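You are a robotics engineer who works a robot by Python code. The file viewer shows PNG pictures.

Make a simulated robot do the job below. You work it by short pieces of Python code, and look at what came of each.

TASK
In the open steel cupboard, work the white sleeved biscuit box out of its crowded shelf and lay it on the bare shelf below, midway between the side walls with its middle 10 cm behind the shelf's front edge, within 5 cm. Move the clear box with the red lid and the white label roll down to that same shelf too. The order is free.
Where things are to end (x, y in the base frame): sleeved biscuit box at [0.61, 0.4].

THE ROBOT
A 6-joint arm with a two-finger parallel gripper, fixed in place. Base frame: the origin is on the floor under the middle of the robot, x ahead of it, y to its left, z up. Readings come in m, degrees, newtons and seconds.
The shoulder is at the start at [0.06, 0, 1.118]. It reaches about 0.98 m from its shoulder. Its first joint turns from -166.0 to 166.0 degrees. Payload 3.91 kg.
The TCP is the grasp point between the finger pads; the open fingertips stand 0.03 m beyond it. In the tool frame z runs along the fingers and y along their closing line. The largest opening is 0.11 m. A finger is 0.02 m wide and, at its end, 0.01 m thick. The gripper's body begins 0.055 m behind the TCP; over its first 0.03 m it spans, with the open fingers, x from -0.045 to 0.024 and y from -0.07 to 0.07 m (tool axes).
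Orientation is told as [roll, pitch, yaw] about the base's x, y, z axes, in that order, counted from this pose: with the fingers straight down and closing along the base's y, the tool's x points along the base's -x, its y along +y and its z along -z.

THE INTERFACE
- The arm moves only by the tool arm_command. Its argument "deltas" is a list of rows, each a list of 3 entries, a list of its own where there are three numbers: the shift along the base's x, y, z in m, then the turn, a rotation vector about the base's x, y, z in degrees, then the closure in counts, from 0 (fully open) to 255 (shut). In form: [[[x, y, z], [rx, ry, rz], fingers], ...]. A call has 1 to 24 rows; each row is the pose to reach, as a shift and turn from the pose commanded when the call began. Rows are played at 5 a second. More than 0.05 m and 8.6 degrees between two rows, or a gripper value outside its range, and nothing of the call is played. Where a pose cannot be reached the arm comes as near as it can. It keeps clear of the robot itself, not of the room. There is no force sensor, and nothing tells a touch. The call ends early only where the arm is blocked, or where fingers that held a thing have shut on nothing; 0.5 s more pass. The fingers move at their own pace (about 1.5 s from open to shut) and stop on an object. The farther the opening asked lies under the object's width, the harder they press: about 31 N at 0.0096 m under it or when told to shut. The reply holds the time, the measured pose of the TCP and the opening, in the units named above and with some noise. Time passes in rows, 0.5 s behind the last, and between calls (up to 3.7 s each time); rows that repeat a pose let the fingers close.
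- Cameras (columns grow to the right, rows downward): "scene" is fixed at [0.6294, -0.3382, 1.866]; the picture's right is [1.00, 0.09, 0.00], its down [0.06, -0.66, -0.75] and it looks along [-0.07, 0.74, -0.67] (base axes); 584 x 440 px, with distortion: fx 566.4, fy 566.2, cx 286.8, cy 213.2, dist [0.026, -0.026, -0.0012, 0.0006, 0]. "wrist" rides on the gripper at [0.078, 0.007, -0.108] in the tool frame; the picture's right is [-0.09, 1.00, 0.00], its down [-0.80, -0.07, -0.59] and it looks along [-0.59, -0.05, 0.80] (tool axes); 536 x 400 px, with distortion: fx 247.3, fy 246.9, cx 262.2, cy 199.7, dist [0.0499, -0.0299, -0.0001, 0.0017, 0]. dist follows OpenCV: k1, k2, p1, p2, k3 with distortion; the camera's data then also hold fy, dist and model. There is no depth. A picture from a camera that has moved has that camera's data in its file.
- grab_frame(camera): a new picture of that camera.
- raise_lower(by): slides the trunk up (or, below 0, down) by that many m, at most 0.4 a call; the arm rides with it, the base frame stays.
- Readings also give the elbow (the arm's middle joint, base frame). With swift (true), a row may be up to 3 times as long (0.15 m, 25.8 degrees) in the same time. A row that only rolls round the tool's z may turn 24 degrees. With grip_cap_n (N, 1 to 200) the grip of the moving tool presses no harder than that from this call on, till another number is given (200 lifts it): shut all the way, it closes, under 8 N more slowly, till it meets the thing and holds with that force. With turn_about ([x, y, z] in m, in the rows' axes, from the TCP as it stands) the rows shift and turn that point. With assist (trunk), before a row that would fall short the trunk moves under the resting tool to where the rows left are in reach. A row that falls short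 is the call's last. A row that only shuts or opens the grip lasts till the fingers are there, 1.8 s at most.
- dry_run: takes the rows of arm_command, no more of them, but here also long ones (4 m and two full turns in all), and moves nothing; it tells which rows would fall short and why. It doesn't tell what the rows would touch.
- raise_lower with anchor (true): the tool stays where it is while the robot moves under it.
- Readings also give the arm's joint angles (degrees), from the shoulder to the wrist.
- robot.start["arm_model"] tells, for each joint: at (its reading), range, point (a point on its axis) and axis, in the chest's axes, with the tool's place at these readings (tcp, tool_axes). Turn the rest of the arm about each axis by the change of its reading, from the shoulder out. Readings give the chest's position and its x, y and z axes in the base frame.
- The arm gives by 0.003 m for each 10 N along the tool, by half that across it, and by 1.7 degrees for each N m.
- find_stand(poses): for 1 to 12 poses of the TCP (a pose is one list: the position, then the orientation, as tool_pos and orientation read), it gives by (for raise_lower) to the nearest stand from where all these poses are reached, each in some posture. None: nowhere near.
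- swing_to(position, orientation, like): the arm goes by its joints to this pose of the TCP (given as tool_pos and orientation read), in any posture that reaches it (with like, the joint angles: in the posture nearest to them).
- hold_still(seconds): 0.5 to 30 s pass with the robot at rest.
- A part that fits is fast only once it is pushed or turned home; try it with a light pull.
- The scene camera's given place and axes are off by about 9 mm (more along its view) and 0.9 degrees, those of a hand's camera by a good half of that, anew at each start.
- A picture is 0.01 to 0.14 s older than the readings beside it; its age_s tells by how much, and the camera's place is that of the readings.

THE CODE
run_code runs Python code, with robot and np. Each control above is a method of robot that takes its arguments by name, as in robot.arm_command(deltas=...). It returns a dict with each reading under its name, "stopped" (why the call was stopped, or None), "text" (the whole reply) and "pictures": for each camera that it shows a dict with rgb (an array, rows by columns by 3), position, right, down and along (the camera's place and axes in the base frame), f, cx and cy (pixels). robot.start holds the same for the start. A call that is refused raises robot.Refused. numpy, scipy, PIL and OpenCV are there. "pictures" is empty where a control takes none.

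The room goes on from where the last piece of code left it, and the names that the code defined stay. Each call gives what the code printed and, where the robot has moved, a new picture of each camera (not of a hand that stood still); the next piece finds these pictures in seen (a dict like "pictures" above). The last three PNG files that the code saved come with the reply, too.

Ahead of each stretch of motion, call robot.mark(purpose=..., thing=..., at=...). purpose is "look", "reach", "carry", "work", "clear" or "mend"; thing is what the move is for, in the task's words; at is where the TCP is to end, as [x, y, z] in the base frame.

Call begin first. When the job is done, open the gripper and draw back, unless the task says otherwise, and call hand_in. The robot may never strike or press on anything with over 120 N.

Request:
begin()

```text
The code runs in /workdir/runs/start0.
time: 0.0
tool_pos: [0.4585, 0.1459, 1.3927]
orientation: [0.0, 0.0, 0.0]
width: 0.11
joint angles: [-20.0, 3.4, 0.0, 79.6, 0.0, 97.0, 20.0]
elbow: [0.1154, 0.0208, 1.5149]
trunk travel left (down, up): [-0.543, 0.067]
chest position: [0.0012, -0.0005, 1.1173]
chest axes: [[1.0, 0.0, -0.0001], [0.0, 1.0, 0.0], [0.0001, 0.0, 1.0]]
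at 0 s; pictures: scene, wrist
```

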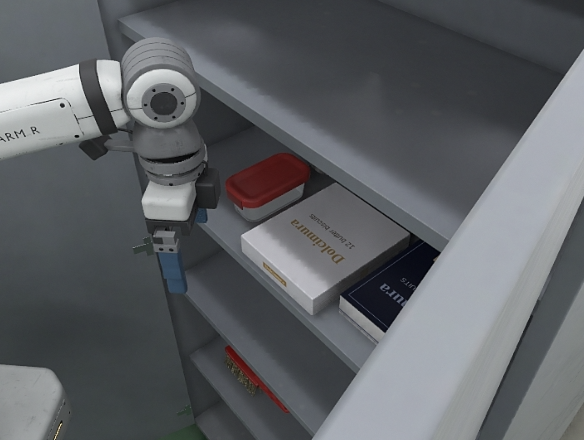

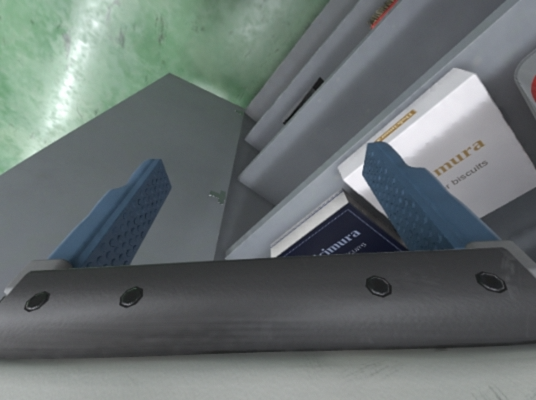

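```python
import json
s=robot.start
for k,v in s.items():
    if k!='pictures': print(k, v)
for c,p in s['pictures'].items():
    print(c,{k:v for k,v in p.items() if k!='rgb'})
from PIL import Image
for c,p in s['pictures'].items():
    im=Image.fromarray(p['rgb']); im.resize((im.width*3,im.height*3),Image.LANCZOS).save(c+'0.png')
```

```text
stopped None
text time: 0.0
tool_pos: [0.4585, 0.1459, 1.3927]
orientation: [0.0, 0.0, 0.0]
width: 0.11
joint angles: [-20.0, 3.4, 0.0, 79.6, 0.0, 97.0, 20.0]
elbow: [0.1154, 0.0208, 1.5149]
trunk travel left (down, up): [-0.543, 0.067]
chest position: [0.0012, -0.0005, 1.1173]
chest axes: [[1.0, 0.0, -0.0001], [0.0, 1.0, 0.0], [0.0001, 0.0, 1.0]]
time 0.0
tool_pos [0.4585, 0.1459, 1.3927]
orientation [0.0, 0.0, 0.0]
width 0.11
joint angles [-20.0, 3.4, 0.0, 79.6, 0.0, 97.0, 20.0]
elbow [0.1154, 0.0208, 1.5149]
trunk travel left (down, up) [-0.543, 0.067]
chest position [0.0012, -0.0005, 1.1173]
chest axes [[1.0, 0.0, -0.0001], [0.0, 1.0, 0.0], [0.0001, 0.0, 1.0]]
arm_model {'at': [-19.96, 3.43, 0.0, 79.57, 0.0, 96.99, 19.98], 'range': [[-164.0, 164.0], [-84.0, 118.0], [0.0, 0.0], [2.0, 147.0], [-164.0, 164.0], [-115.0, 115.0], [-172.0, 172.0]], 'point': [[0.0599, 0.0, -0.1598], [0.0599, 0.0, 0.0002], [0.0667, 0.0024, 0.1199], [0.1179, 0.021, 0.3972], [0.224, 0.0595, 0.4491], [0.4587, 0.1448, 0.4798], [0.4587, 0.1448, 0.4098]], 'axis': [[0.0001, 0.0, -1.0], [-0.3413, 0.94, 0.0], [0.0, 0.0, 0.0], [-0.3413, 0.94, 0.0], [0.9329, 0.3388, 0.1219], [-0.3413, 0.94, 0.0], [0.0002, 0.0001, -1.0]], 'slides': [False, False, False, False, False, False, False], 'tcp': [0.4588, 0.1448, 0.2748], 'tool_axes': [[-1.0, 0.0003, -0.0002], [0.0003, 1.0, 0.0001], [0.0002, 0.0001, -1.0]]}
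scene {'position': array([ 0.6294, -0.3382,  1.866 ]), 'right': array([0.9958, 0.0919, 0.    ]), 'down': array([ 0.0612, -0.6632, -0.7459]), 'along': array([-0.0685,  0.7428, -0.666 ]), 'f': 566.4, 'cx': 286.8, 'cy': 213.2, 'fy': 566.2, 'dist': array([ 0.026 , -0.026 , -0.0012,  0.0006,  0.    ]), 'model': 'radial', 'age_s': 0.043}
wrist {'position': array([0.3811, 0.1511, 1.4996]), 'right': array([ 8.800e-02,  9.961e-01, -2.000e-04]), 'down': array([ 0.8006, -0.0706,  0.595 ]), 'along': array([ 0.5927, -0.0524, -0.8037]), 'f': 247.3, 'cx': 262.2, 'cy': 199.7, 'fy': 246.9, 'dist': array([ 0.0499, -0.0299, -0.0001,  0.0017,  0.    ]), 'model': 'radial', 'age_s': 0.04}
at 0 s; pictures: scene0.png, wrist0.png
```

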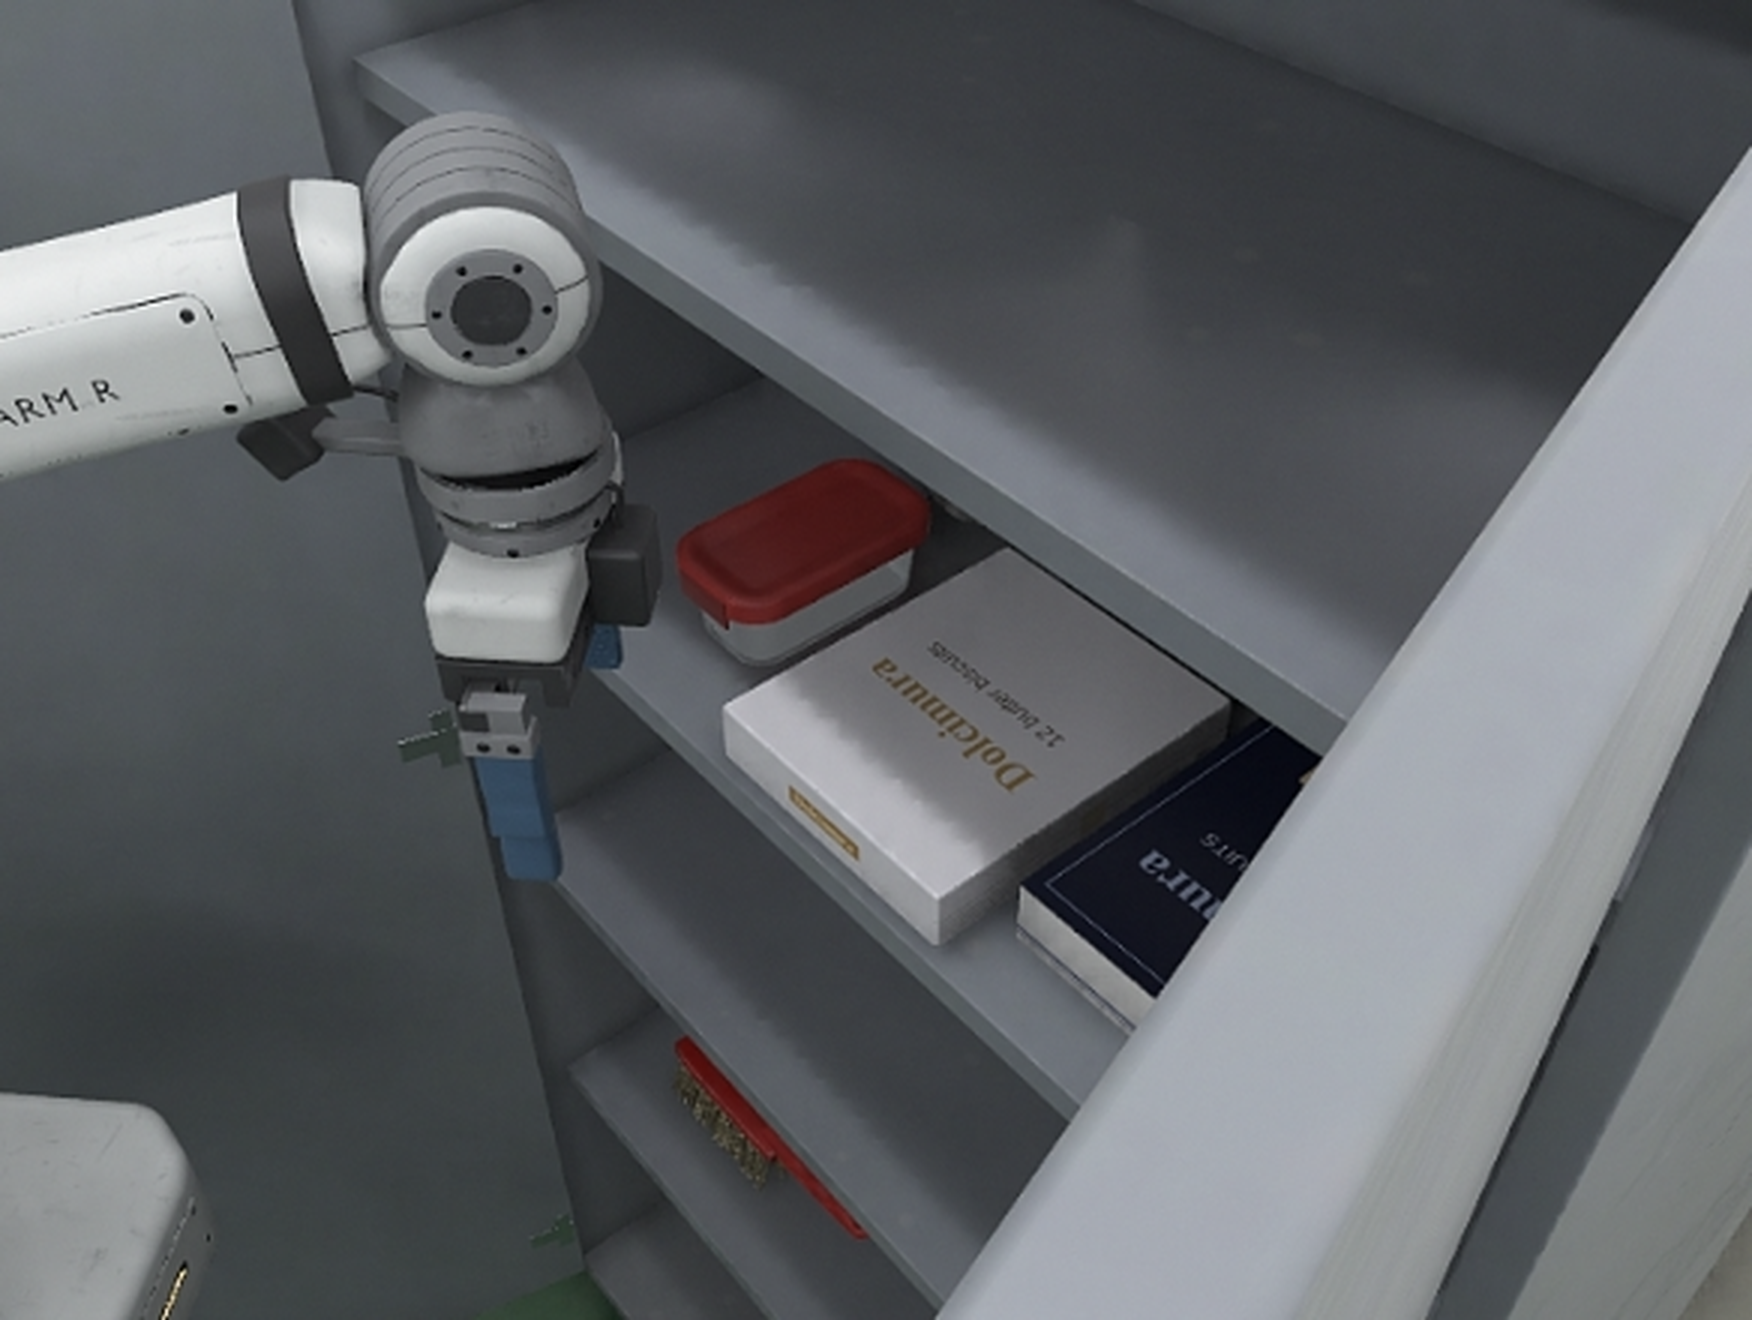

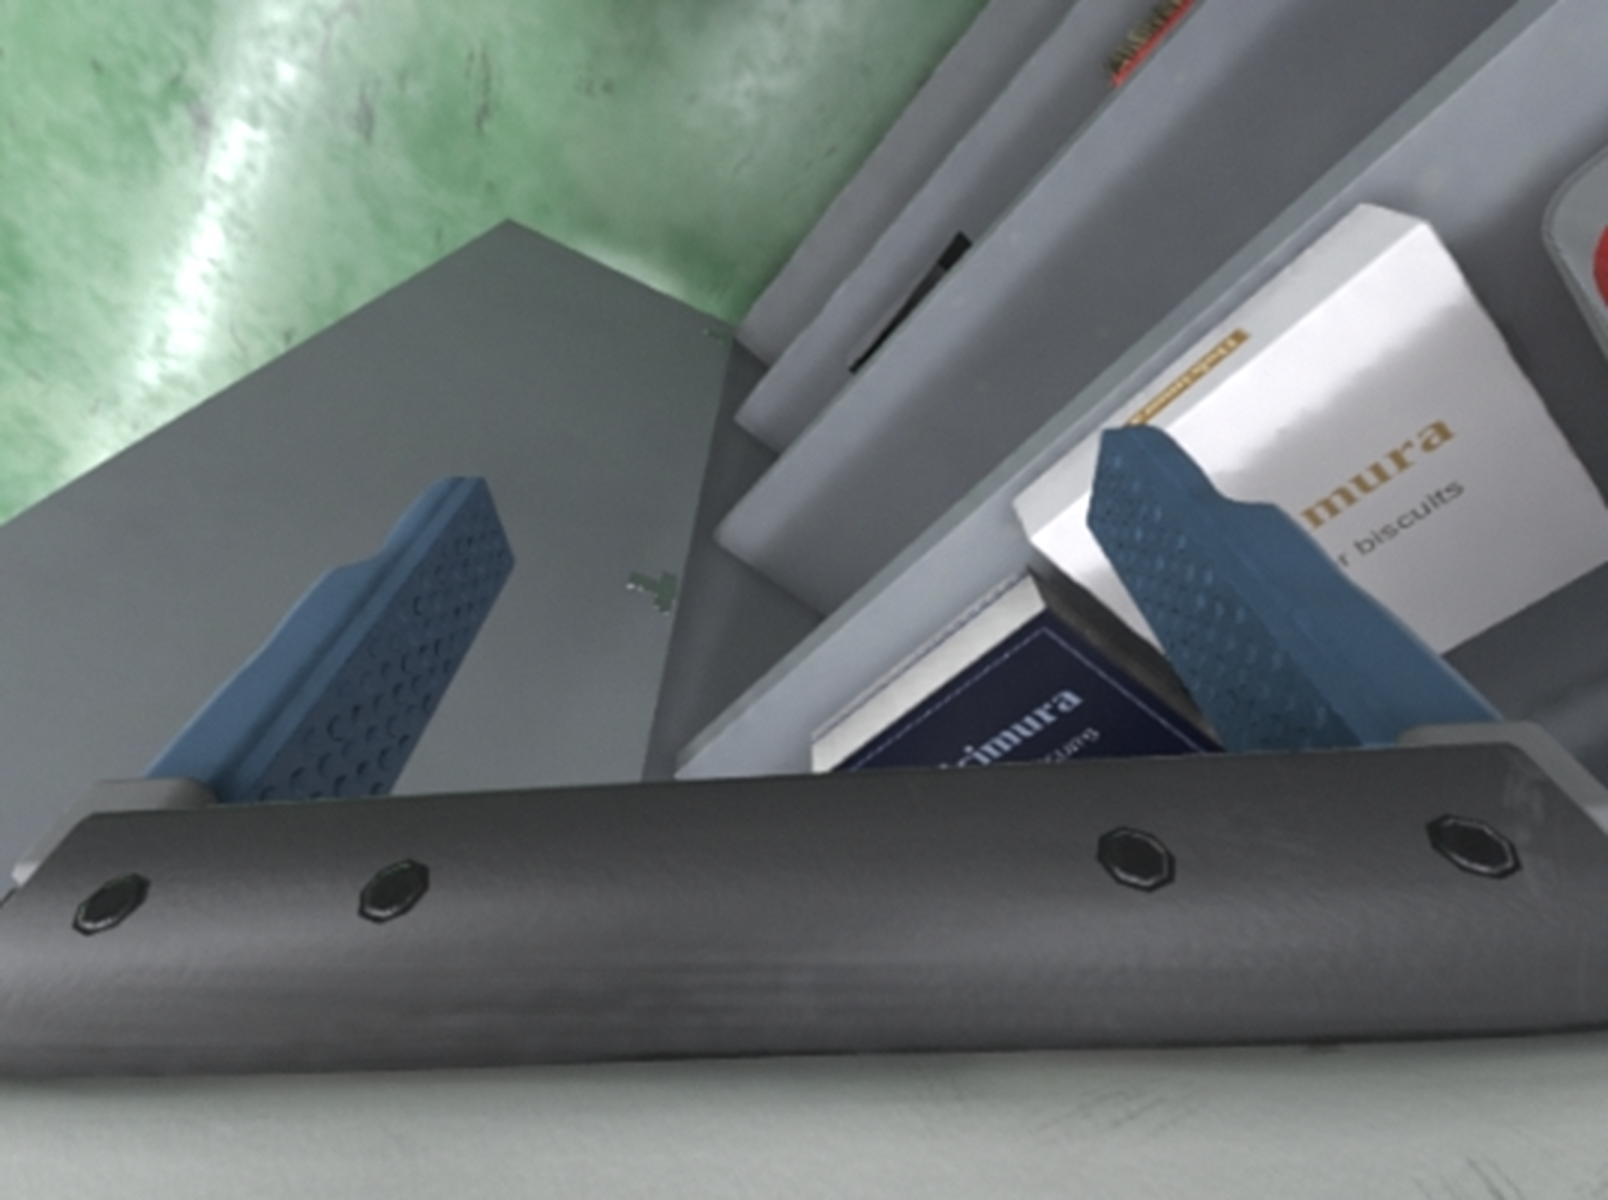

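```python
import cv2
from scipy.spatial.transform import Rotation as Rot
np.set_printoptions(precision=4,suppress=True)
def ray(p,uv):
    K=np.array([[p['f'],0,p['cx']],[0,p['fy'],p['cy']],[0,0,1]])
    n=cv2.undistortPoints(np.array([[uv]],float),K,np.array(p['dist']))[0,0]
    d=n[0]*np.array(p['right'])+n[1]*np.array(p['down'])+np.array(p['along'])
    return np.array(p['position']),d/np.linalg.norm(d)
def proj(p,X):
    X=np.atleast_2d(np.array(X,float))-p['position']
    Xc=np.stack([X@p['right'],X@p['down'],X@p['along']],1)
    K=np.array([[p['f'],0,p['cx']],[0,p['fy'],p['cy']],[0,0,1]])
    return cv2.projectPoints(Xc,np.zeros(3),np.zeros(3),K,np.array(p['dist']))[0][:,0]
def tri(*obs):
    A=np.zeros((3,3));b=np.zeros(3);rs=[]
    for p,uv in obs:
        o,d=ray(p,uv);M=np.eye(3)-np.outer(d,d);A+=M;b+=M@o;rs.append((o,M))
    X=np.linalg.solve(A,b)
    return X,[round(float(np.linalg.norm(M@(X-o))),4) for o,M in rs]
def onz(p,uv,z):
    o,d=ray(p,uv);return o+d*(z-o[2])/d[2]
def u3(a,b,k=3): return ((a+.5)/k-.5,(b+.5)/k-.5)
S0=s['pictures']['scene'];W0=s['pictures']['wrist']
for n,a,b in [('TFL',(724,708),(1424,222)),('BFL',(725,752),(1362,204)),('TFR',(938,899),(1031,540)),('BFR',(938,946),(1014,503)),('dTFL',(1020,885),(1046,606)),('dBFL',(1019,935),(1030,570))]:
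    print(n,*tri((S0,u3(*a)),(W0,u3(*b))))
def crop(p,box,k,name,gamma=1.0):
    a=p['rgb'].astype(float)/255
    a=(np.clip(a**gamma,0,1)*255).astype(np.uint8)
    im=Image.fromarray(a).crop(box); im=im.resize((im.width*k,im.height*k),Image.BICUBIC); im.save(name)
crop(S0,(200,130,360,250),9,'c1.png',0.6)
```

```text
TFL [0.4723 0.4319 1.1152] [0.0037, 0.0037]
BFL [0.471  0.4277 1.0774] [0.0023, 0.0023]
TFR [0.6168 0.268  1.1369] [0.0017, 0.0017]
BFR [0.6178 0.2695 1.093 ] [0.0012, 0.0012]
dTFL [0.6616 0.2799 1.1407] [0.0024, 0.0024]
dBFL [0.6644 0.2812 1.097 ] [0.0035, 0.0035]
at 0 s; pictures: c1.png
```

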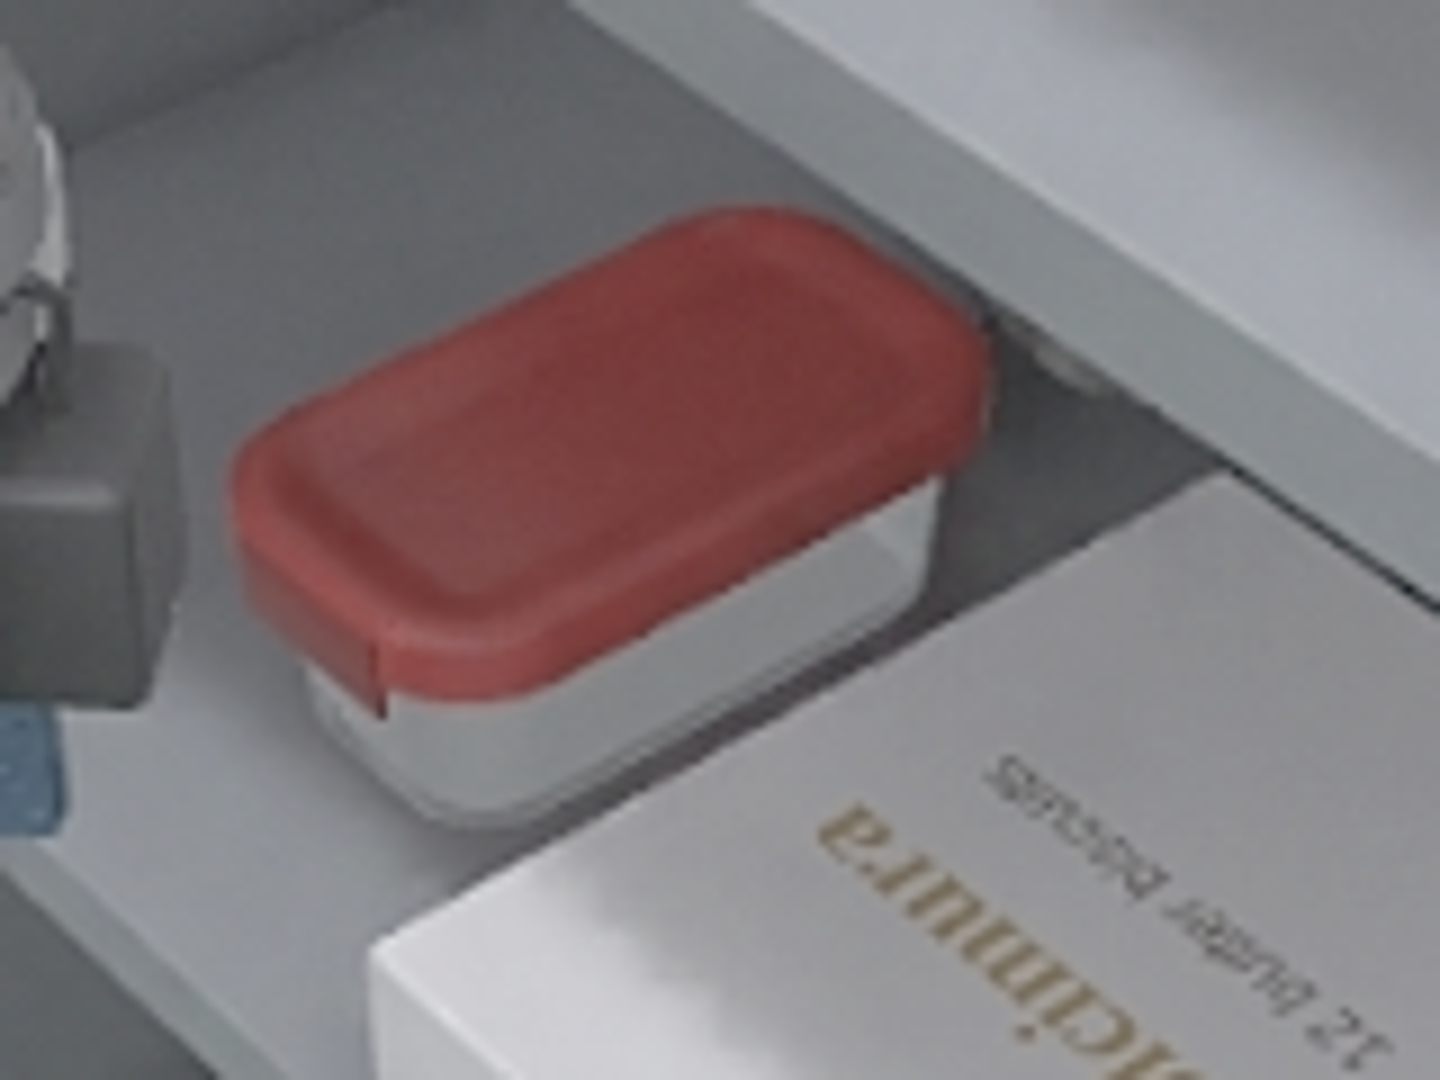

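```python
def avg(cam,n=6):
    ps=[robot.grab_frame(camera=cam)['pictures'][cam] for i in range(n)]
    p=dict(ps[-1]); p['rgb']=np.mean([q['rgb'].astype(float) for q in ps],0).round().astype(np.uint8)
    for k in ['position','right','down','along']:
        p[k]=np.mean([q[k] for q in ps],0)
    return p
S0a=avg('scene');W0a=avg('wrist')
print({k:v for k,v in W0a.items() if k!='rgb'})
crop(S0a,(100,0,400,230),6,'c1.png',0.7)
crop(S0a,(130,200,430,440),6,'c2.png',0.7)
crop(W0a,(200,0,536,270),5,'c3.png',0.8)
```

```text
{'position': array([0.3811, 0.1511, 1.4996]), 'right': array([ 0.088 ,  0.9961, -0.0002]), 'down': array([ 0.8006, -0.0706,  0.595 ]), 'along': array([ 0.5927, -0.0524, -0.8037]), 'f': 247.3, 'cx': 262.2, 'cy': 199.7, 'fy': 246.9, 'dist': array([ 0.0499, -0.0299, -0.0001,  0.0017,  0.    ]), 'model': 'radial', 'age_s': 0.04}
at 0 s; pictures: c1.png, c2.png, c3.png
```

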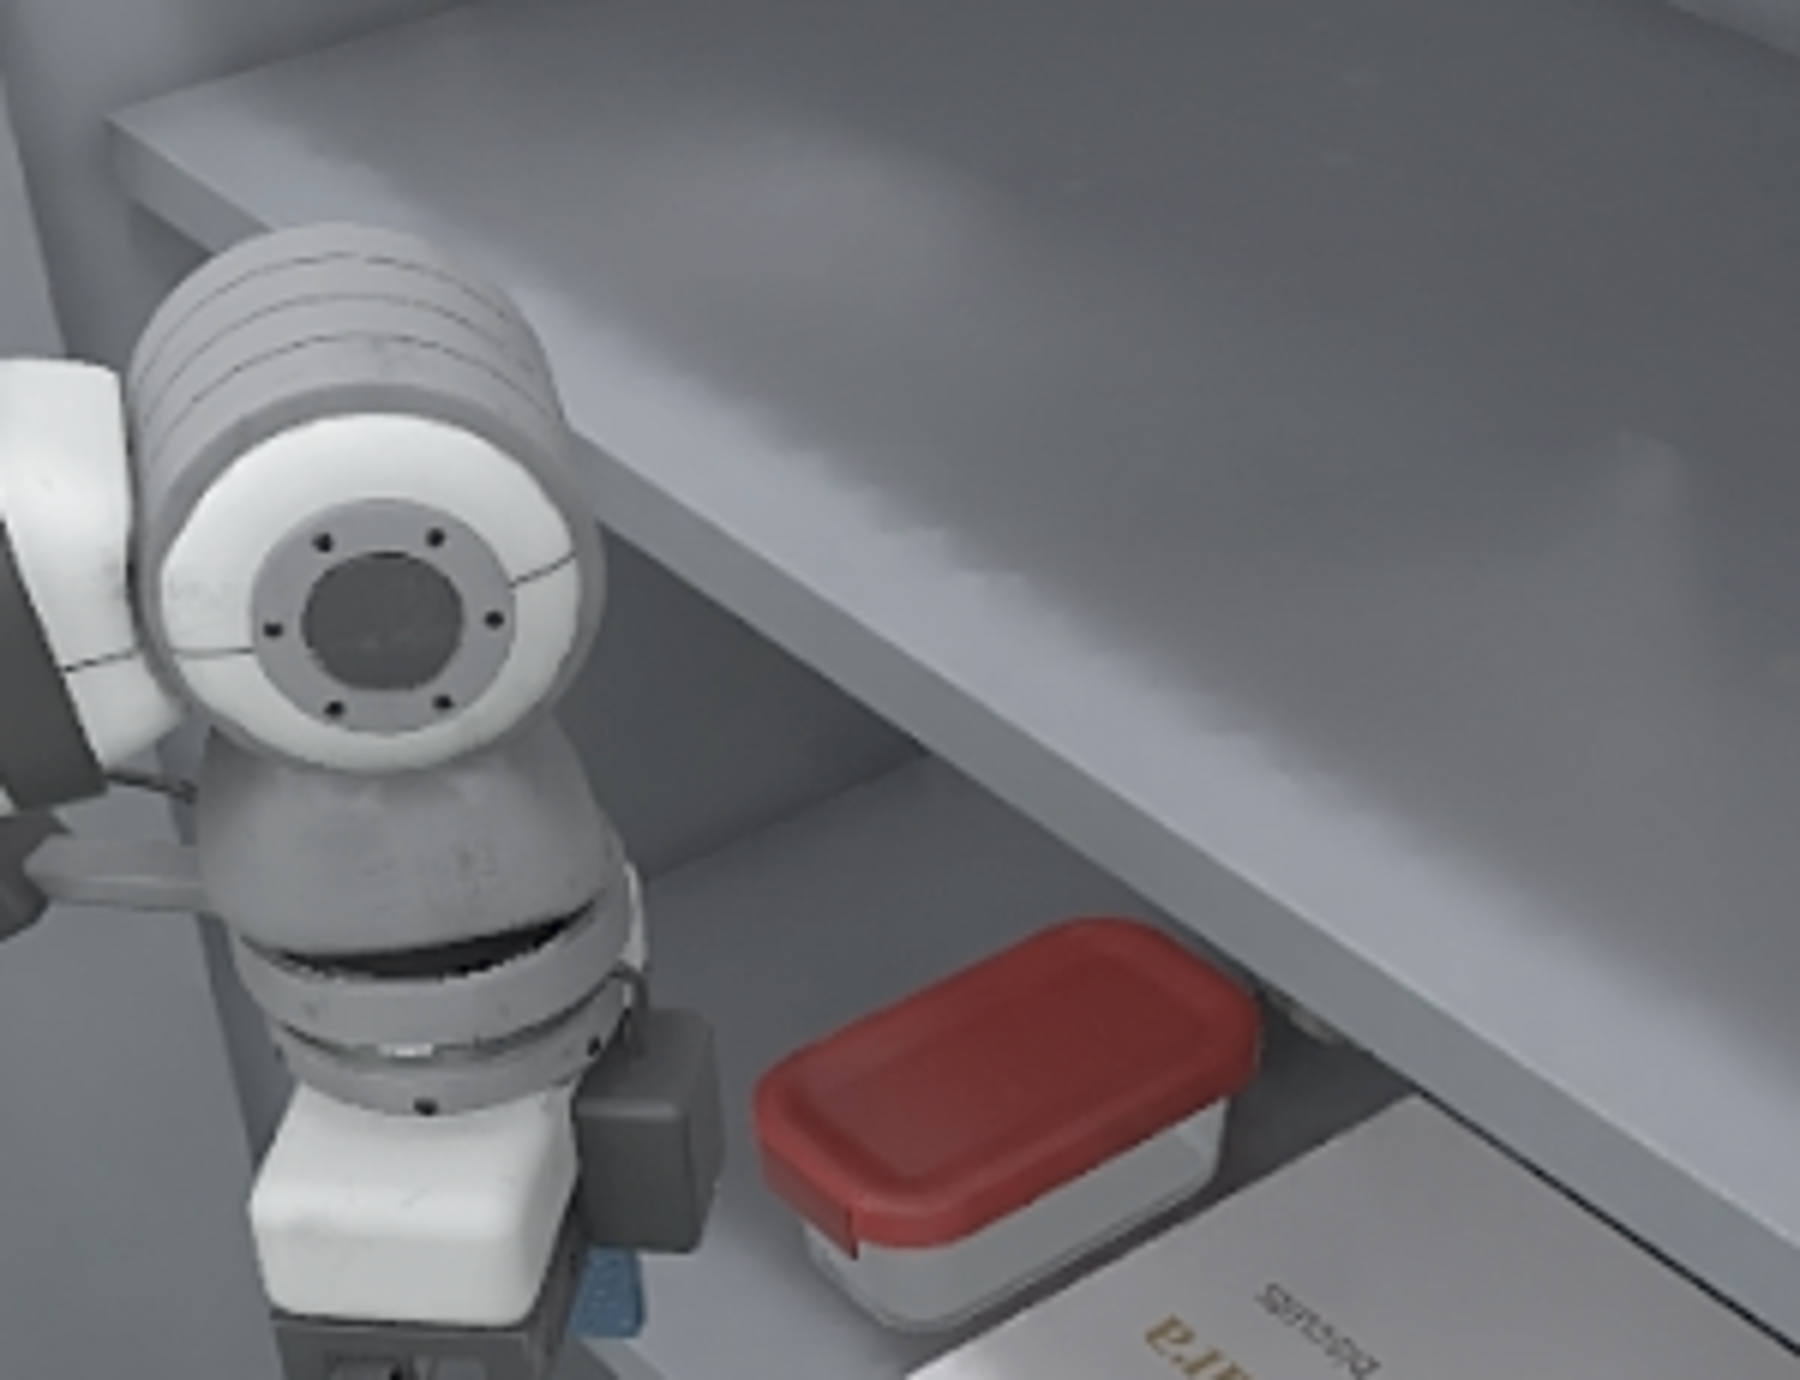

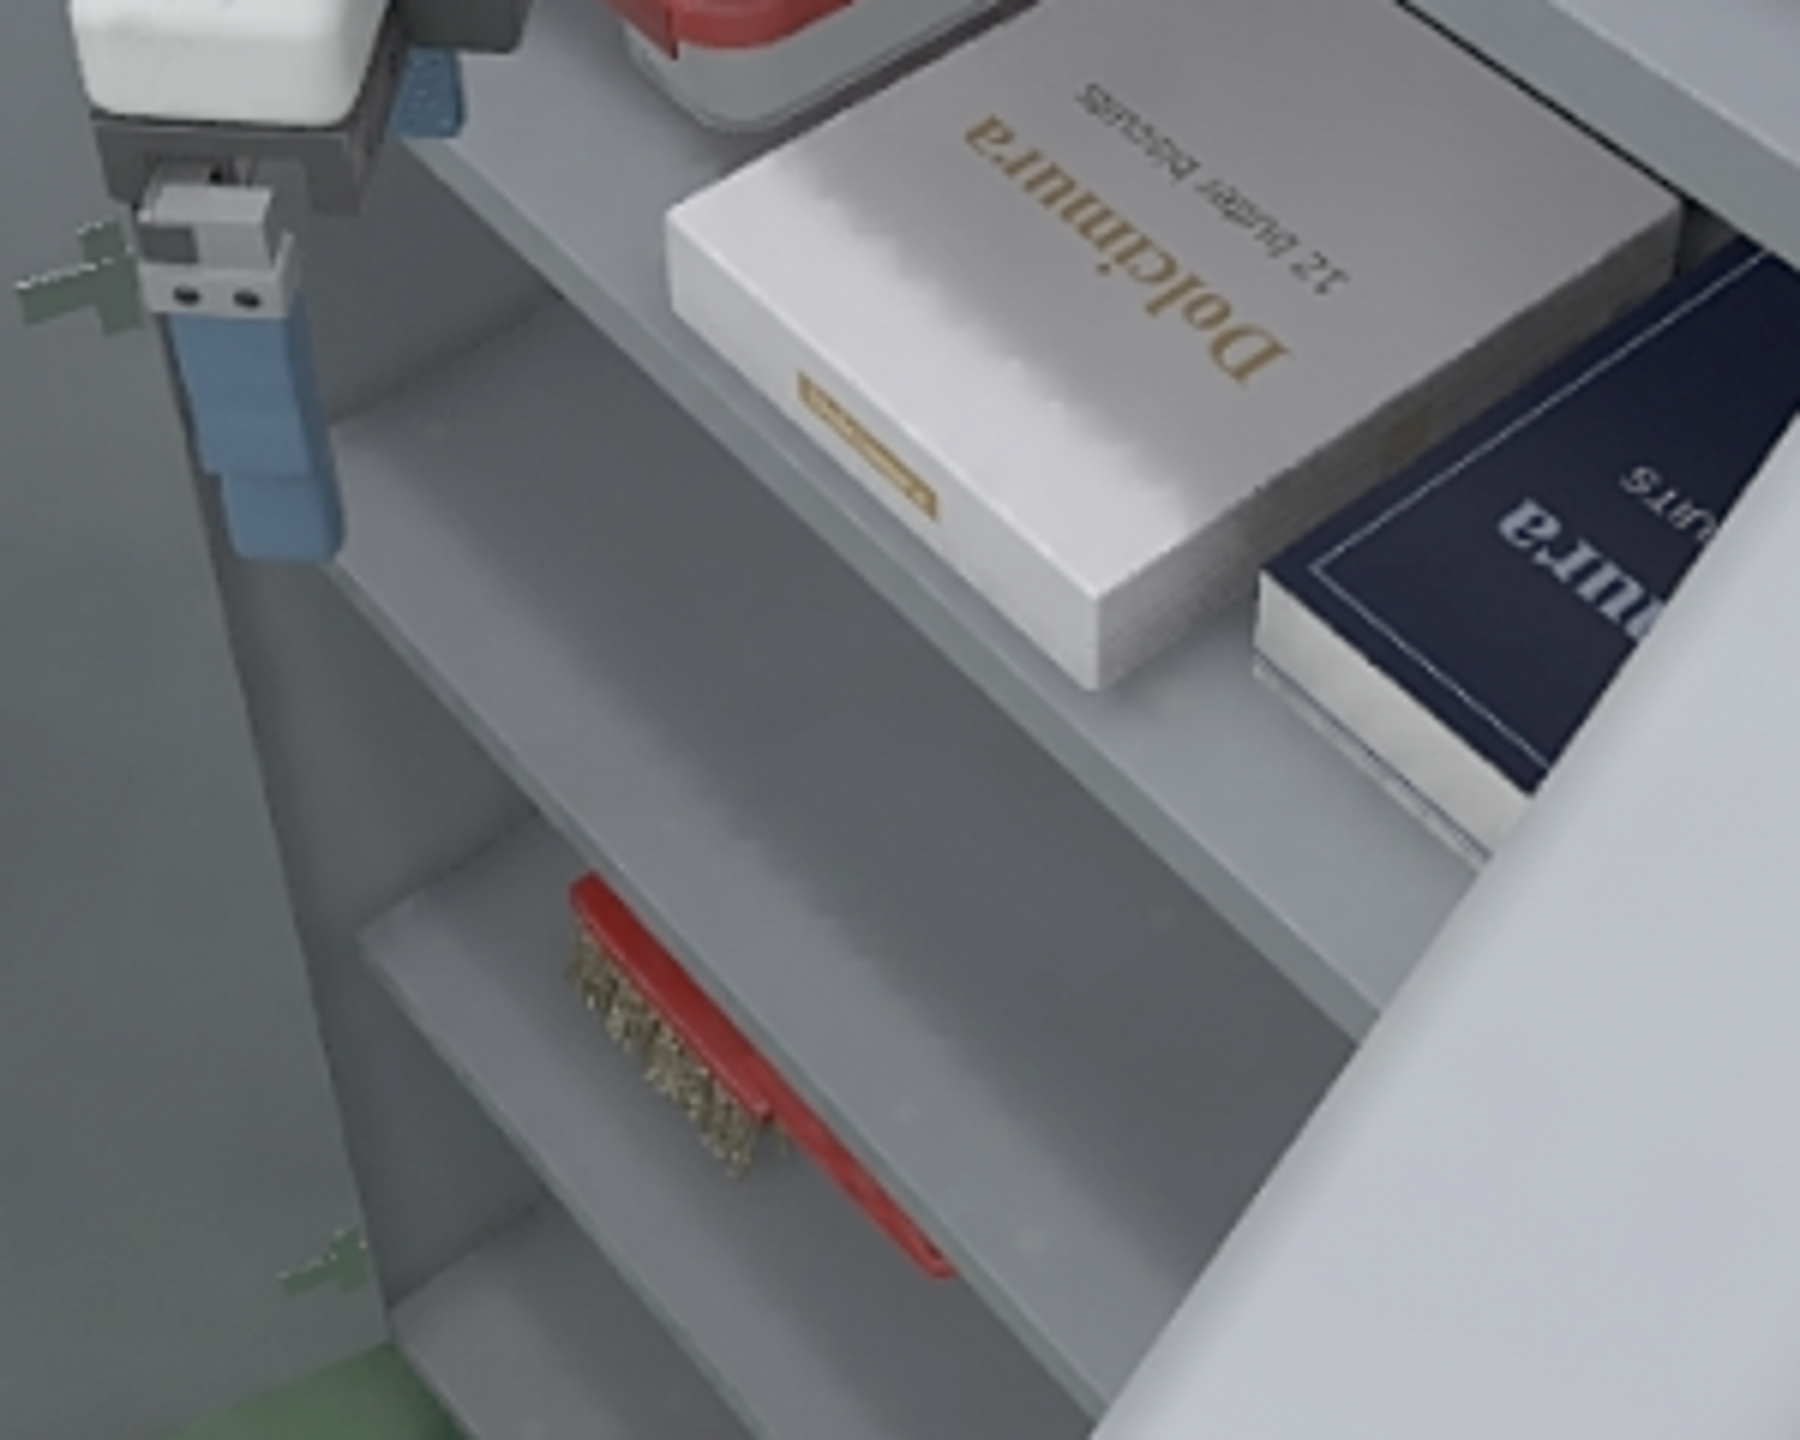

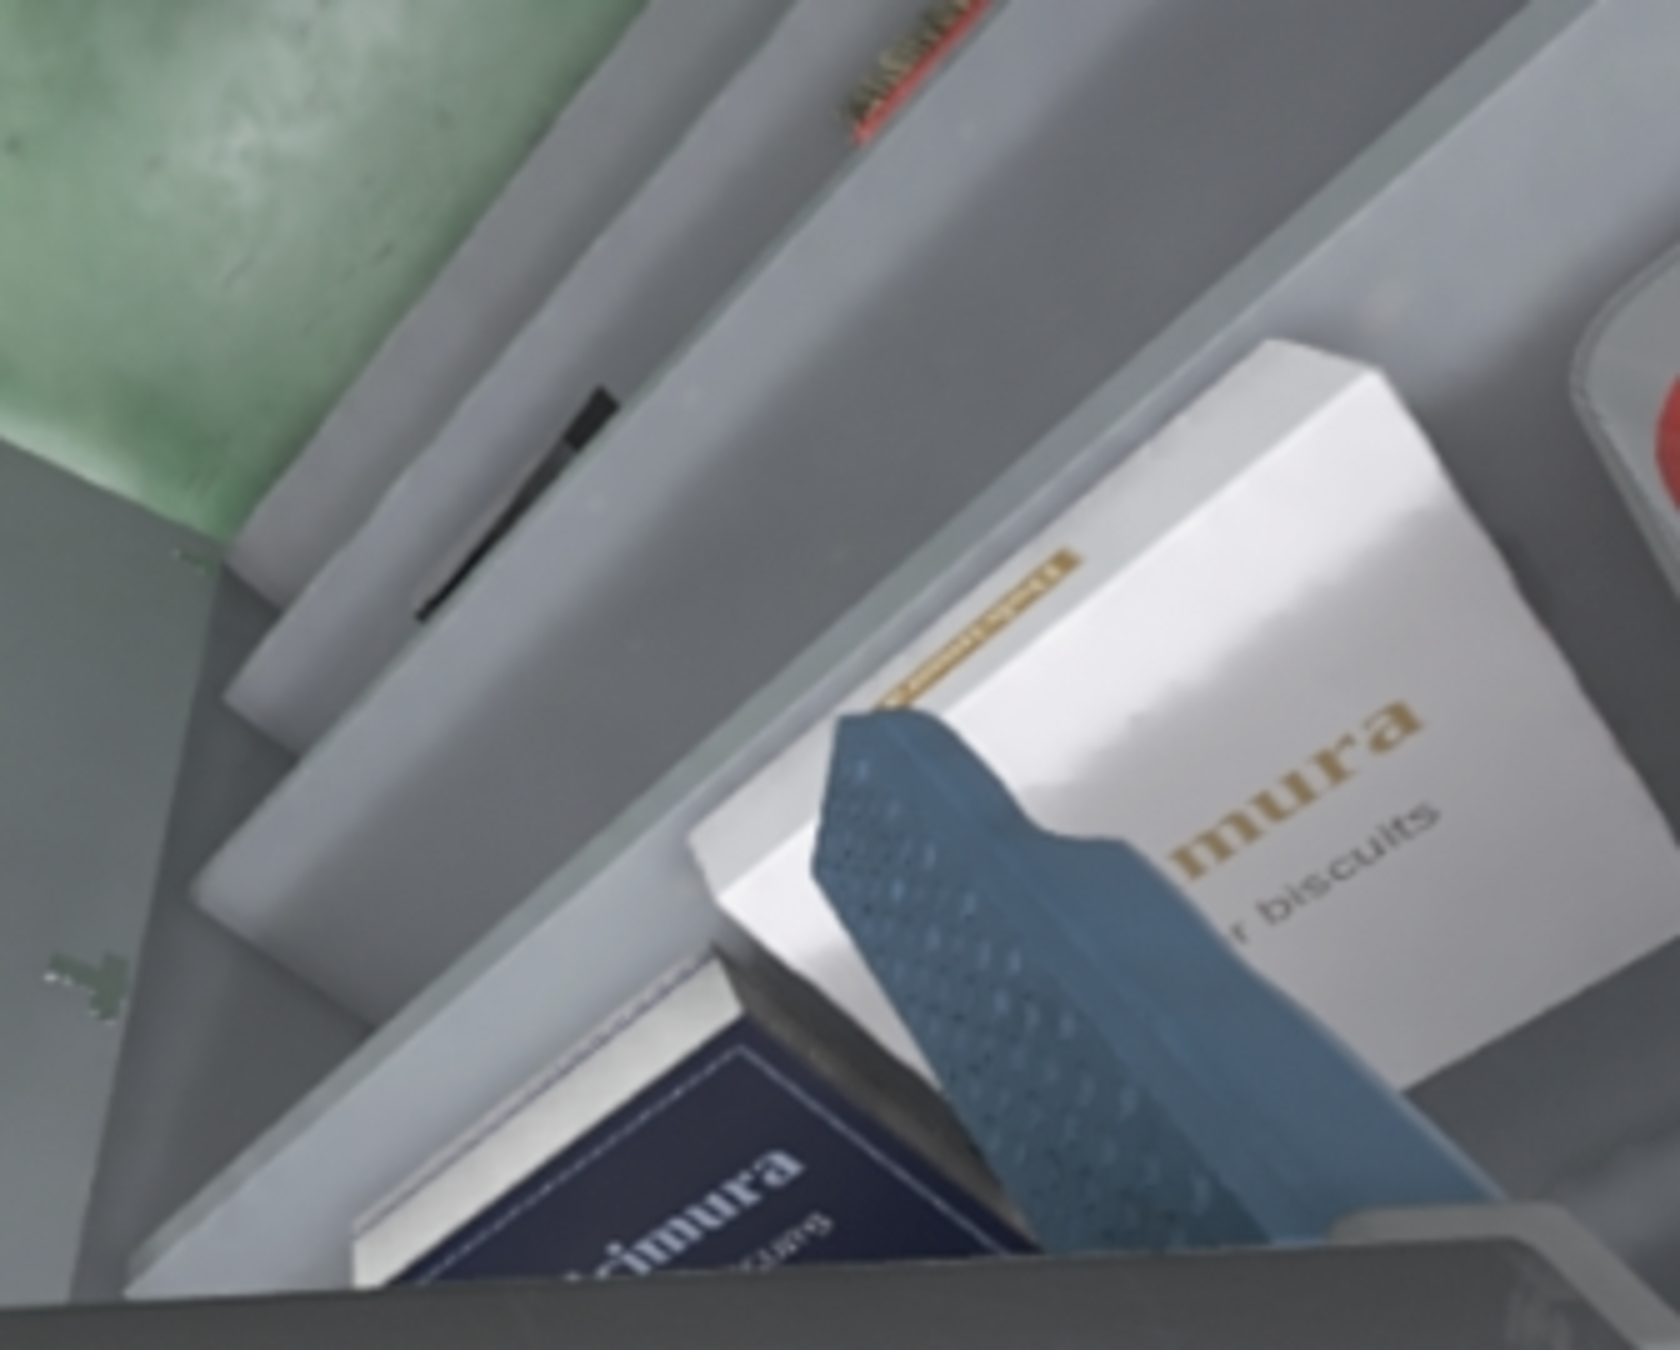

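```python
from scipy.optimize import least_squares
def cp(x0,y0,k): return lambda a,b:(x0+(a+.5)/k-.5,y0+(b+.5)/k-.5)
c1=cp(100,0,6);c2=cp(130,200,6);c3=cp(200,0,5);f3=cp(0,0,3)
P0=dict(th=40.,ox=0.53,oy=0.335,W=0.45,zU=1.4,zC=1.09,zL=0.78,zL2=0.45,zL3=0.1,t=0.025,D=0.38,
 bu=0.,bd=0.13,ba=0.,bw=0.22,bl=0.22,bh=0.04,
 sx=0,sy=0,sz=0,sa=0,sb=0,sc=0,wx=0,wy=0,wz=0,wa=0,wb=0,wc=0)
def fix(p,P):
    pre='s' if p['f']>400 else 'w'
    R=np.stack([p['right'],p['down'],p['along']],1)
    q=dict(p);q['position']=np.array(p['position'])+R@np.array([P[pre+'x'],P[pre+'y'],P[pre+'z']])
    R2=R@Rot.from_rotvec(np.radians([P[pre+'a'],P[pre+'b'],P[pre+'c']])).as_matrix()
    q['right'],q['down'],q['along']=R2.T
    return q
def C2B(P,d,u,z):
    t=np.radians(P['th']);return np.array([P['ox']+d*np.cos(t)-u*np.sin(t),P['oy']+d*np.sin(t)+u*np.cos(t),z])
def B2C(P,X):
    t=np.radians(P['th']);x=X[0]-P['ox'];y=X[1]-P['oy'];return np.array([x*np.cos(t)+y*np.sin(t),-x*np.sin(t)+y*np.cos(t),X[2]])
def boxpt(P,i,j,k):
    a=np.radians(P['ba']);d=i*P['bl']/2;u=j*P['bw']/2
    return C2B(P,P['bd']+d*np.cos(a)-u*np.sin(a),P['bu']+d*np.sin(a)+u*np.cos(a),P['zC']+k*P['bh'])
PT=[];LN=[]
bp=lambda i,j,k:(lambda P:boxpt(P,i,j,k))
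PT+=[(S0,c2(667,214),bp(-1,1,1)),(S0,c2(671,310),bp(-1,1,0)),(S0,c2(1098,597),bp(-1,-1,1)),(S0,c2(1097,692),bp(-1,-1,0)),(S0,c2(1680,198),bp(1,-1,1)),(S0,c1(1416,1092),bp(1,1,1))]
PT+=[(W0,c3(1378,369),bp(-1,1,1)),(W0,c3(1268,337),bp(-1,1,0)),(W0,c3(718,900),bp(-1,-1,1)),(W0,c3(688,836),bp(-1,-1,0))]
cor=lambda z,sg:(lambda P:C2B(P,0,sg*P['W'],P[z]))
PT+=[(S0,c1(108,120),cor('zU',1)),(S0,c2(357,935),cor('zL2',1)),(W0,c3(192,895),cor('zL',-1)),(W0,c3(224,698),cor('zL2',-1)),(W0,c3(124,1293),cor('zC',-1))]
edge=lambda z,lo=0:(lambda P:(C2B(P,0,-.2,P[z]-lo*P['t']),C2B(P,0,.2,P[z]-lo*P['t'])))
side=lambda z,sg:(lambda P:(C2B(P,0,sg*P['W'],P[z]),C2B(P,.2,sg*P['W'],P[z])))
for uv in [c1(580,432),c1(1200,850),c1(1790,1245)]: LN.append((S0,uv,edge('zU')))
for uv in [c1(610,525),c1(1000,803),c1(1790,1348)]: LN.append((S0,uv,edge('zU',1)))
for uv in [c2(460,148),c2(1000,655),c2(1378,1012)]: LN.append((S0,uv,edge('zC')))
for uv in [c2(420,160),c2(900,612),c2(1358,1043)]: LN.append((S0,uv,edge('zC',1)))
for uv in [c2(345,565),c2(700,960),c2(1110,1412)]: LN.append((S0,uv,edge('zL')))
for uv in [c3(1590,8),c3(1270,300),c3(600,875),c3(300,1137)]: LN.append((W0,uv,edge('zC')))
for uv in [c3(1530,3),c3(1000,482),c3(400,1010)]: LN.append((W0,uv,edge('zC',1)))
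for uv in [c3(1015,3),c3(640,402),c3(320,757)]: LN.append((W0,uv,edge('zL')))
LN+=[(S0,c1(480,3),side('zU',1)),(S0,c1(660,875),side('zC',1)),(S0,c1(920,757),side('zC',1)),(S0,c2(340,420),side('zL',1)),(S0,c2(555,302),side('zL',1)),(W0,c3(370,1025),side('zL',-1)),(S0,c2(530,820),side('zL2',1))]
back=lambda z:(lambda P:(C2B(P,P['D'],-.2,P[z]),C2B(P,P['D'],.2,P[z])))
LN+=[(S0,f3(1140,2),back('zU')),(S0,f3(1690,222),back('zU'))]
bl=lambda a,b:(lambda P:(boxpt(P,*a),boxpt(P,*b)))
LN+=[(W0,c3(1675,845),bl((-1,1,1),(1,1,1))),(W0,c3(1675,940),bl((1,-1,1),(1,1,1))),(W0,c3(1410,1088),bl((1,-1,1),(1,1,1))),(W0,c3(935,1088),bl((-1,-1,1),(1,-1,1)))]
EXTRA=[]
def resid(v,keys,base):
    P=dict(base);P.update(zip(keys,v));r=[];cache={}
    def F(p):
        if id(p) not in cache: cache[id(p)]=fix(p,P)
        return cache[id(p)]
    for p,uv,f in PT: r+=list((proj(F(p),f(P))[0]-uv)/0.6)
    for p,uv,f in LN:
        o,d=ray(F(p),uv);a,b=f(P);n=np.cross(a-o,b-o);n/=np.linalg.norm(n);r.append(n@d*p['f']/0.6)
    r+=[P['sx']/.006,P['sy']/.006,P['sz']/.01,P['sa']/.6,P['sb']/.6,P['sc']/.6,P['wx']/.003,P['wy']/.003,P['wz']/.005,P['wa']/.35,P['wb']/.35,P['wc']/.35]
    r+=list((C2B(P,.1,0,0)[:2]-[.61,.40])/.004)
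    for e in EXTRA: r+=list(np.atleast_1d(e(P)))
    return np.array(r)
def solve(P):
    keys=list(P);R=least_squares(resid,[P[k] for k in keys],args=(keys,P),loss='soft_l1',x_scale='jac')
    sd=np.sqrt(np.diag(np.linalg.pinv(R.jac.T@R.jac)))
    print(' '.join(f'{k}={v:.4f}({e:.4f})' for k,v,e in zip(keys,R.x,sd)));print(np.round(R.fun,1))
    return dict(zip(keys,R.x))
P=solve(P0)
T=np.array(s['tool_pos'])
for q in (S0,fix(S0,P)): print(proj(q,[T+[0,-.065,-.03],T+[0.01,.055,-.03]]),c2(287,560),c2(460,135))
print(B2C(P,T),B2C(P,[0.06,0,1.118]))
```

```text
code4:58: RuntimeWarning: invalid value encountered in sqrt
  sd=np.sqrt(np.diag(np.linalg.pinv(R.jac.T@R.jac)))
th=44.7369(0.3802) ox=0.5350(0.0047) oy=0.3273(0.0041) W=0.4323(0.0098) zU=1.4504(0.0069) zC=1.0979(0.0092) zL=0.7420(0.0159) zL2=0.3840(0.0236) zL3=-580.4248(nan) t=0.0239(0.0010) D=0.4266(0.0098) bu=-0.0015(0.0021) bd=0.1332(0.0031) ba=0.3136(0.2069) bw=0.2014(0.0045) bl=0.2453(0.0056) bh=0.0439(0.0015) sx=-0.0003(0.0047) sy=-0.0031(0.0053) sz=-0.0142(0.0175) sa=-0.0736(0.1827) sb=-0.0221(0.2830) sc=0.4291(0.2572) wx=0.0015(0.0031) wy=0.0007(0.0029) wz=0.0165(0.0087) wa=0.1779(0.2536) wb=-0.2693(0.2737) wc=-0.2843(0.3114)
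[-0.6 -0.7  0.6  0.  -0.1 -0.3 -0.8  0.7  1.   0.3 -0.2  0.  -0.6 -0.2
  0.3  0.3  0.5  0.7 -0.2  0.1 -0.1 -1.4 -0.8 -0.2 -0.8  0.6 -0.4 -0.7
 -0.2 -0.3  0.3  0.   0.   1.  -0.6 -0.   0.3 -0.1 -0.7 -0.8 -0.1  0.7
  0.3 -0.5 -0.4 -0.9  0.9 -0.2 -0.1 -0.3  0.8 -0.5  0.1 -1.2  0.3 -0.7
  0.1 -0.3 -0.6 -0.1  0.8 -0.2  0.1 -0.1  0.2  0.4  0.1  1.  -0.  -0.5
 -1.4 -0.1 -0.   0.7  0.5  0.2  3.3  0.5 -0.8 -0.8 -1.  -0.6]
[[173.4219 288.0674]
 [202.8176 219.2789]] (177.41666666666666, 292.9166666666667) (206.25, 222.08333333333334)
[[176.8708 289.1718]
 [204.8815 221.3553]] (177.41666666666666, 292.9166666666667) (206.25, 222.08333333333334)
[-0.182  -0.075   1.3927] [-0.5678  0.1018  1.118 ]
at 0 s; pictures: none, as the robot has not moved
```

```python
P.pop('zL3',None)
Sf=fix(S0,P);Wf=fix(W0,P)
c9=cp(200,130,9)
for h in (0.05,0.06,0.07):
    print(h,[B2C(P,onz(Sf,c9(*uv),P['zC']+h))[:2].round(3).tolist() for uv in [(300,400),(660,225),(860,235),(970,320),(900,430),(560,620),(380,630),(250,540)]])
print('bottom',[B2C(P,onz(Sf,c9(*uv),P['zC']))[:2].round(3).tolist() for uv in [(320,730),(400,805),(480,830),(560,808),(880,640),(925,595),(1095,397),(1035,360)]])
print('bottom w',[B2C(P,onz(Wf,c3(*uv),P['zC']))[:2].round(3).tolist() for uv in [(1675,250),(1600,315),(1570,385),(1610,480)]])
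print('door R', B2C(P,onz(Wf,f3(510,218),0.04)),B2C(P,onz(Wf,f3(730,325),0.04)))
print('door L', B2C(P,onz(Sf,c2(385,1345),0.04)),B2C(P,onz(Sf,c2(180,1435),0.04)))
for z in (0.2,0.3,0.5,0.8,0.95): print('robot',z,onz(Sf,f3(150,1105),z),onz(Sf,f3(195,1190),z))
AM=s['arm_model']
def fk(q,cz):
    R=np.eye(3);t=np.zeros(3);pts=[]
    for i in range(7):
        a=np.array(AM['axis'][i]);p=np.array(AM['point'][i]);pts.append(R@p+t)
        if np.linalg.norm(a)<.5: continue
        Ri=Rot.from_rotvec(a/np.linalg.norm(a)*np.radians(q[i]-AM['at'][i])).as_matrix()
        t=R@(p-Ri@p)+t;R=R@Ri
    c=np.array([0.0,0.0,cz])
    return R@np.array(AM['tcp'])+t+c,R@np.array(AM['tool_axes']).T,np.array(pts)+c
def ik(pos,Rm,cz,q0):
    idx=[0,1,3,4,5,6]
    def f(v):
        q=np.zeros(7);q[idx]=v;p,R,_=fk(q,cz)
        return np.r_[(p-pos)*10,Rot.from_matrix(R@Rm.T).as_rotvec()]
    r=least_squares(f,np.array(q0,float)[idx]);q=np.zeros(7);q[idx]=r.x
    ok=all(AM['range'][i][0]<=q[i]<=AM['range'][i][1] for i in range(7)) and r.cost<1e-6
    return q,ok
RD=np.diag([-1.,1,-1])
def Rori(o): return Rot.from_euler('xyz',o,degrees=True).as_matrix()@RD
def oriR(R): return Rot.from_matrix(R@RD).as_euler('xyz',degrees=True)
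def Rtool(tilt,yaw=0,roll=0):
    return Rot.from_euler('z',P['th']+yaw,degrees=True).as_matrix()@Rot.from_euler('y',-tilt,degrees=True).as_matrix()@RD@Rot.from_euler('z',roll,degrees=True).as_matrix()
print(fk(s['joint angles'],1.1173))
q0=s['joint angles']
for d,u,z,cz in [(-.08,.2,1.22,.93),(.14,.2,1.135,.93),(.29,.2,1.135,.93),(-.12,.2,1.16,.93),(.27,0,1.145,.93)]:
    q,ok=ik(C2B(P,d,u,z),Rtool(35),cz,q0);pts=fk(q,cz)[2]
    print(d,u,z,q.round(0),ok,'elbow',B2C(P,pts[3]),'fore',B2C(P,pts[4]),'wrist',B2C(P,pts[5]))
```

```text
0.05 [[0.103, 0.252], [0.211, 0.251], [0.245, 0.217], [0.243, 0.174], [0.203, 0.153], [0.101, 0.15], [0.069, 0.173], [0.065, 0.217]]
0.06 [[0.096, 0.241], [0.202, 0.24], [0.236, 0.206], [0.234, 0.164], [0.194, 0.143], [0.094, 0.141], [0.062, 0.163], [0.058, 0.207]]
0.07 [[0.089, 0.23], [0.194, 0.23], [0.227, 0.196], [0.225, 0.154], [0.186, 0.134], [0.087, 0.131], [0.055, 0.153], [0.052, 0.196]]
bottom [[0.069, 0.202], [0.068, 0.17], [0.077, 0.151], [0.095, 0.146], [0.189, 0.143], [0.208, 0.149], [0.29, 0.18], [0.289, 0.2]]
bottom w [[0.072, 0.181], [0.073, 0.161], [0.086, 0.148], [0.122, 0.146]]
door R [-0.4478 -0.5259  0.04  ] [-0.0467 -0.4191  0.04  ]
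door L [-0.0409  0.4116  0.04  ] [-0.158   0.4403  0.04  ]
robot 0.2 [-0.2785  0.6669  0.2   ] [-0.1874  0.568   0.2   ]
robot 0.3 [-0.2244  0.6065  0.3   ] [-0.1387  0.5135  0.3   ]
robot 0.5 [-0.1161  0.4857  0.5   ] [-0.0413  0.4044  0.5   ]
robot 0.8 [0.0463 0.3044 0.8   ] [0.1049 0.2409 0.8   ]
robot 0.95 [0.1276 0.2138 0.95  ] [0.178  0.1591 0.95  ]
(array([0.4585, 0.145 , 1.3921]), array([[-1., -0.,  0.],
       [-0.,  1.,  0.],
       [-0.,  0., -1.]]), array([[0.0599, 0.    , 0.9575],
       [0.0599, 0.    , 1.1175],
       [0.0666, 0.0024, 1.2372],
       [0.1177, 0.021 , 1.5145],
       [0.2238, 0.0595, 1.5664],
       [0.4584, 0.145 , 1.5971],
       [0.4584, 0.145 , 1.5271]]))
-0.08 0.2 1.22 [-60.  -3.   0.  90. -10.  59.  17.] True elbow [-0.553   0.1058  1.3317] fore [-0.4405  0.1356  1.3753] wrist [-0.1976  0.2     1.3879]
0.14 0.2 1.135 [-54.  29.   0.  60.  -6.  56.  11.] True elbow [-0.3421  0.1394  1.2604] fore [-0.2258  0.1587  1.2997] wrist [0.0224 0.2    1.3029]
0.29 0.2 1.135 [-52.  59.   0.  11.  -5.  61.   7.] False elbow [-0.2085  0.1489  1.1036] fore [-0.1107  0.1618  1.1792] wrist [0.1241 0.1926 1.2642]
-0.12 0.2 1.16 [-61.  -9.   0. 106. -12.  50.  22.] True elbow [-0.5941  0.094   1.331 ] fore [-0.4773  0.1287  1.3555] wrist [-0.2376  0.2     1.3279]
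0.27 0 1.145 [-37.  57.   0.  11.   5.  66.  -8.] False elbow [-0.2138  0.0521  1.1134] fore [-0.1181  0.0386  1.1916] wrist [0.114  0.0061 1.283 ]
at 0 s; pictures: none, as the robot has not moved
```

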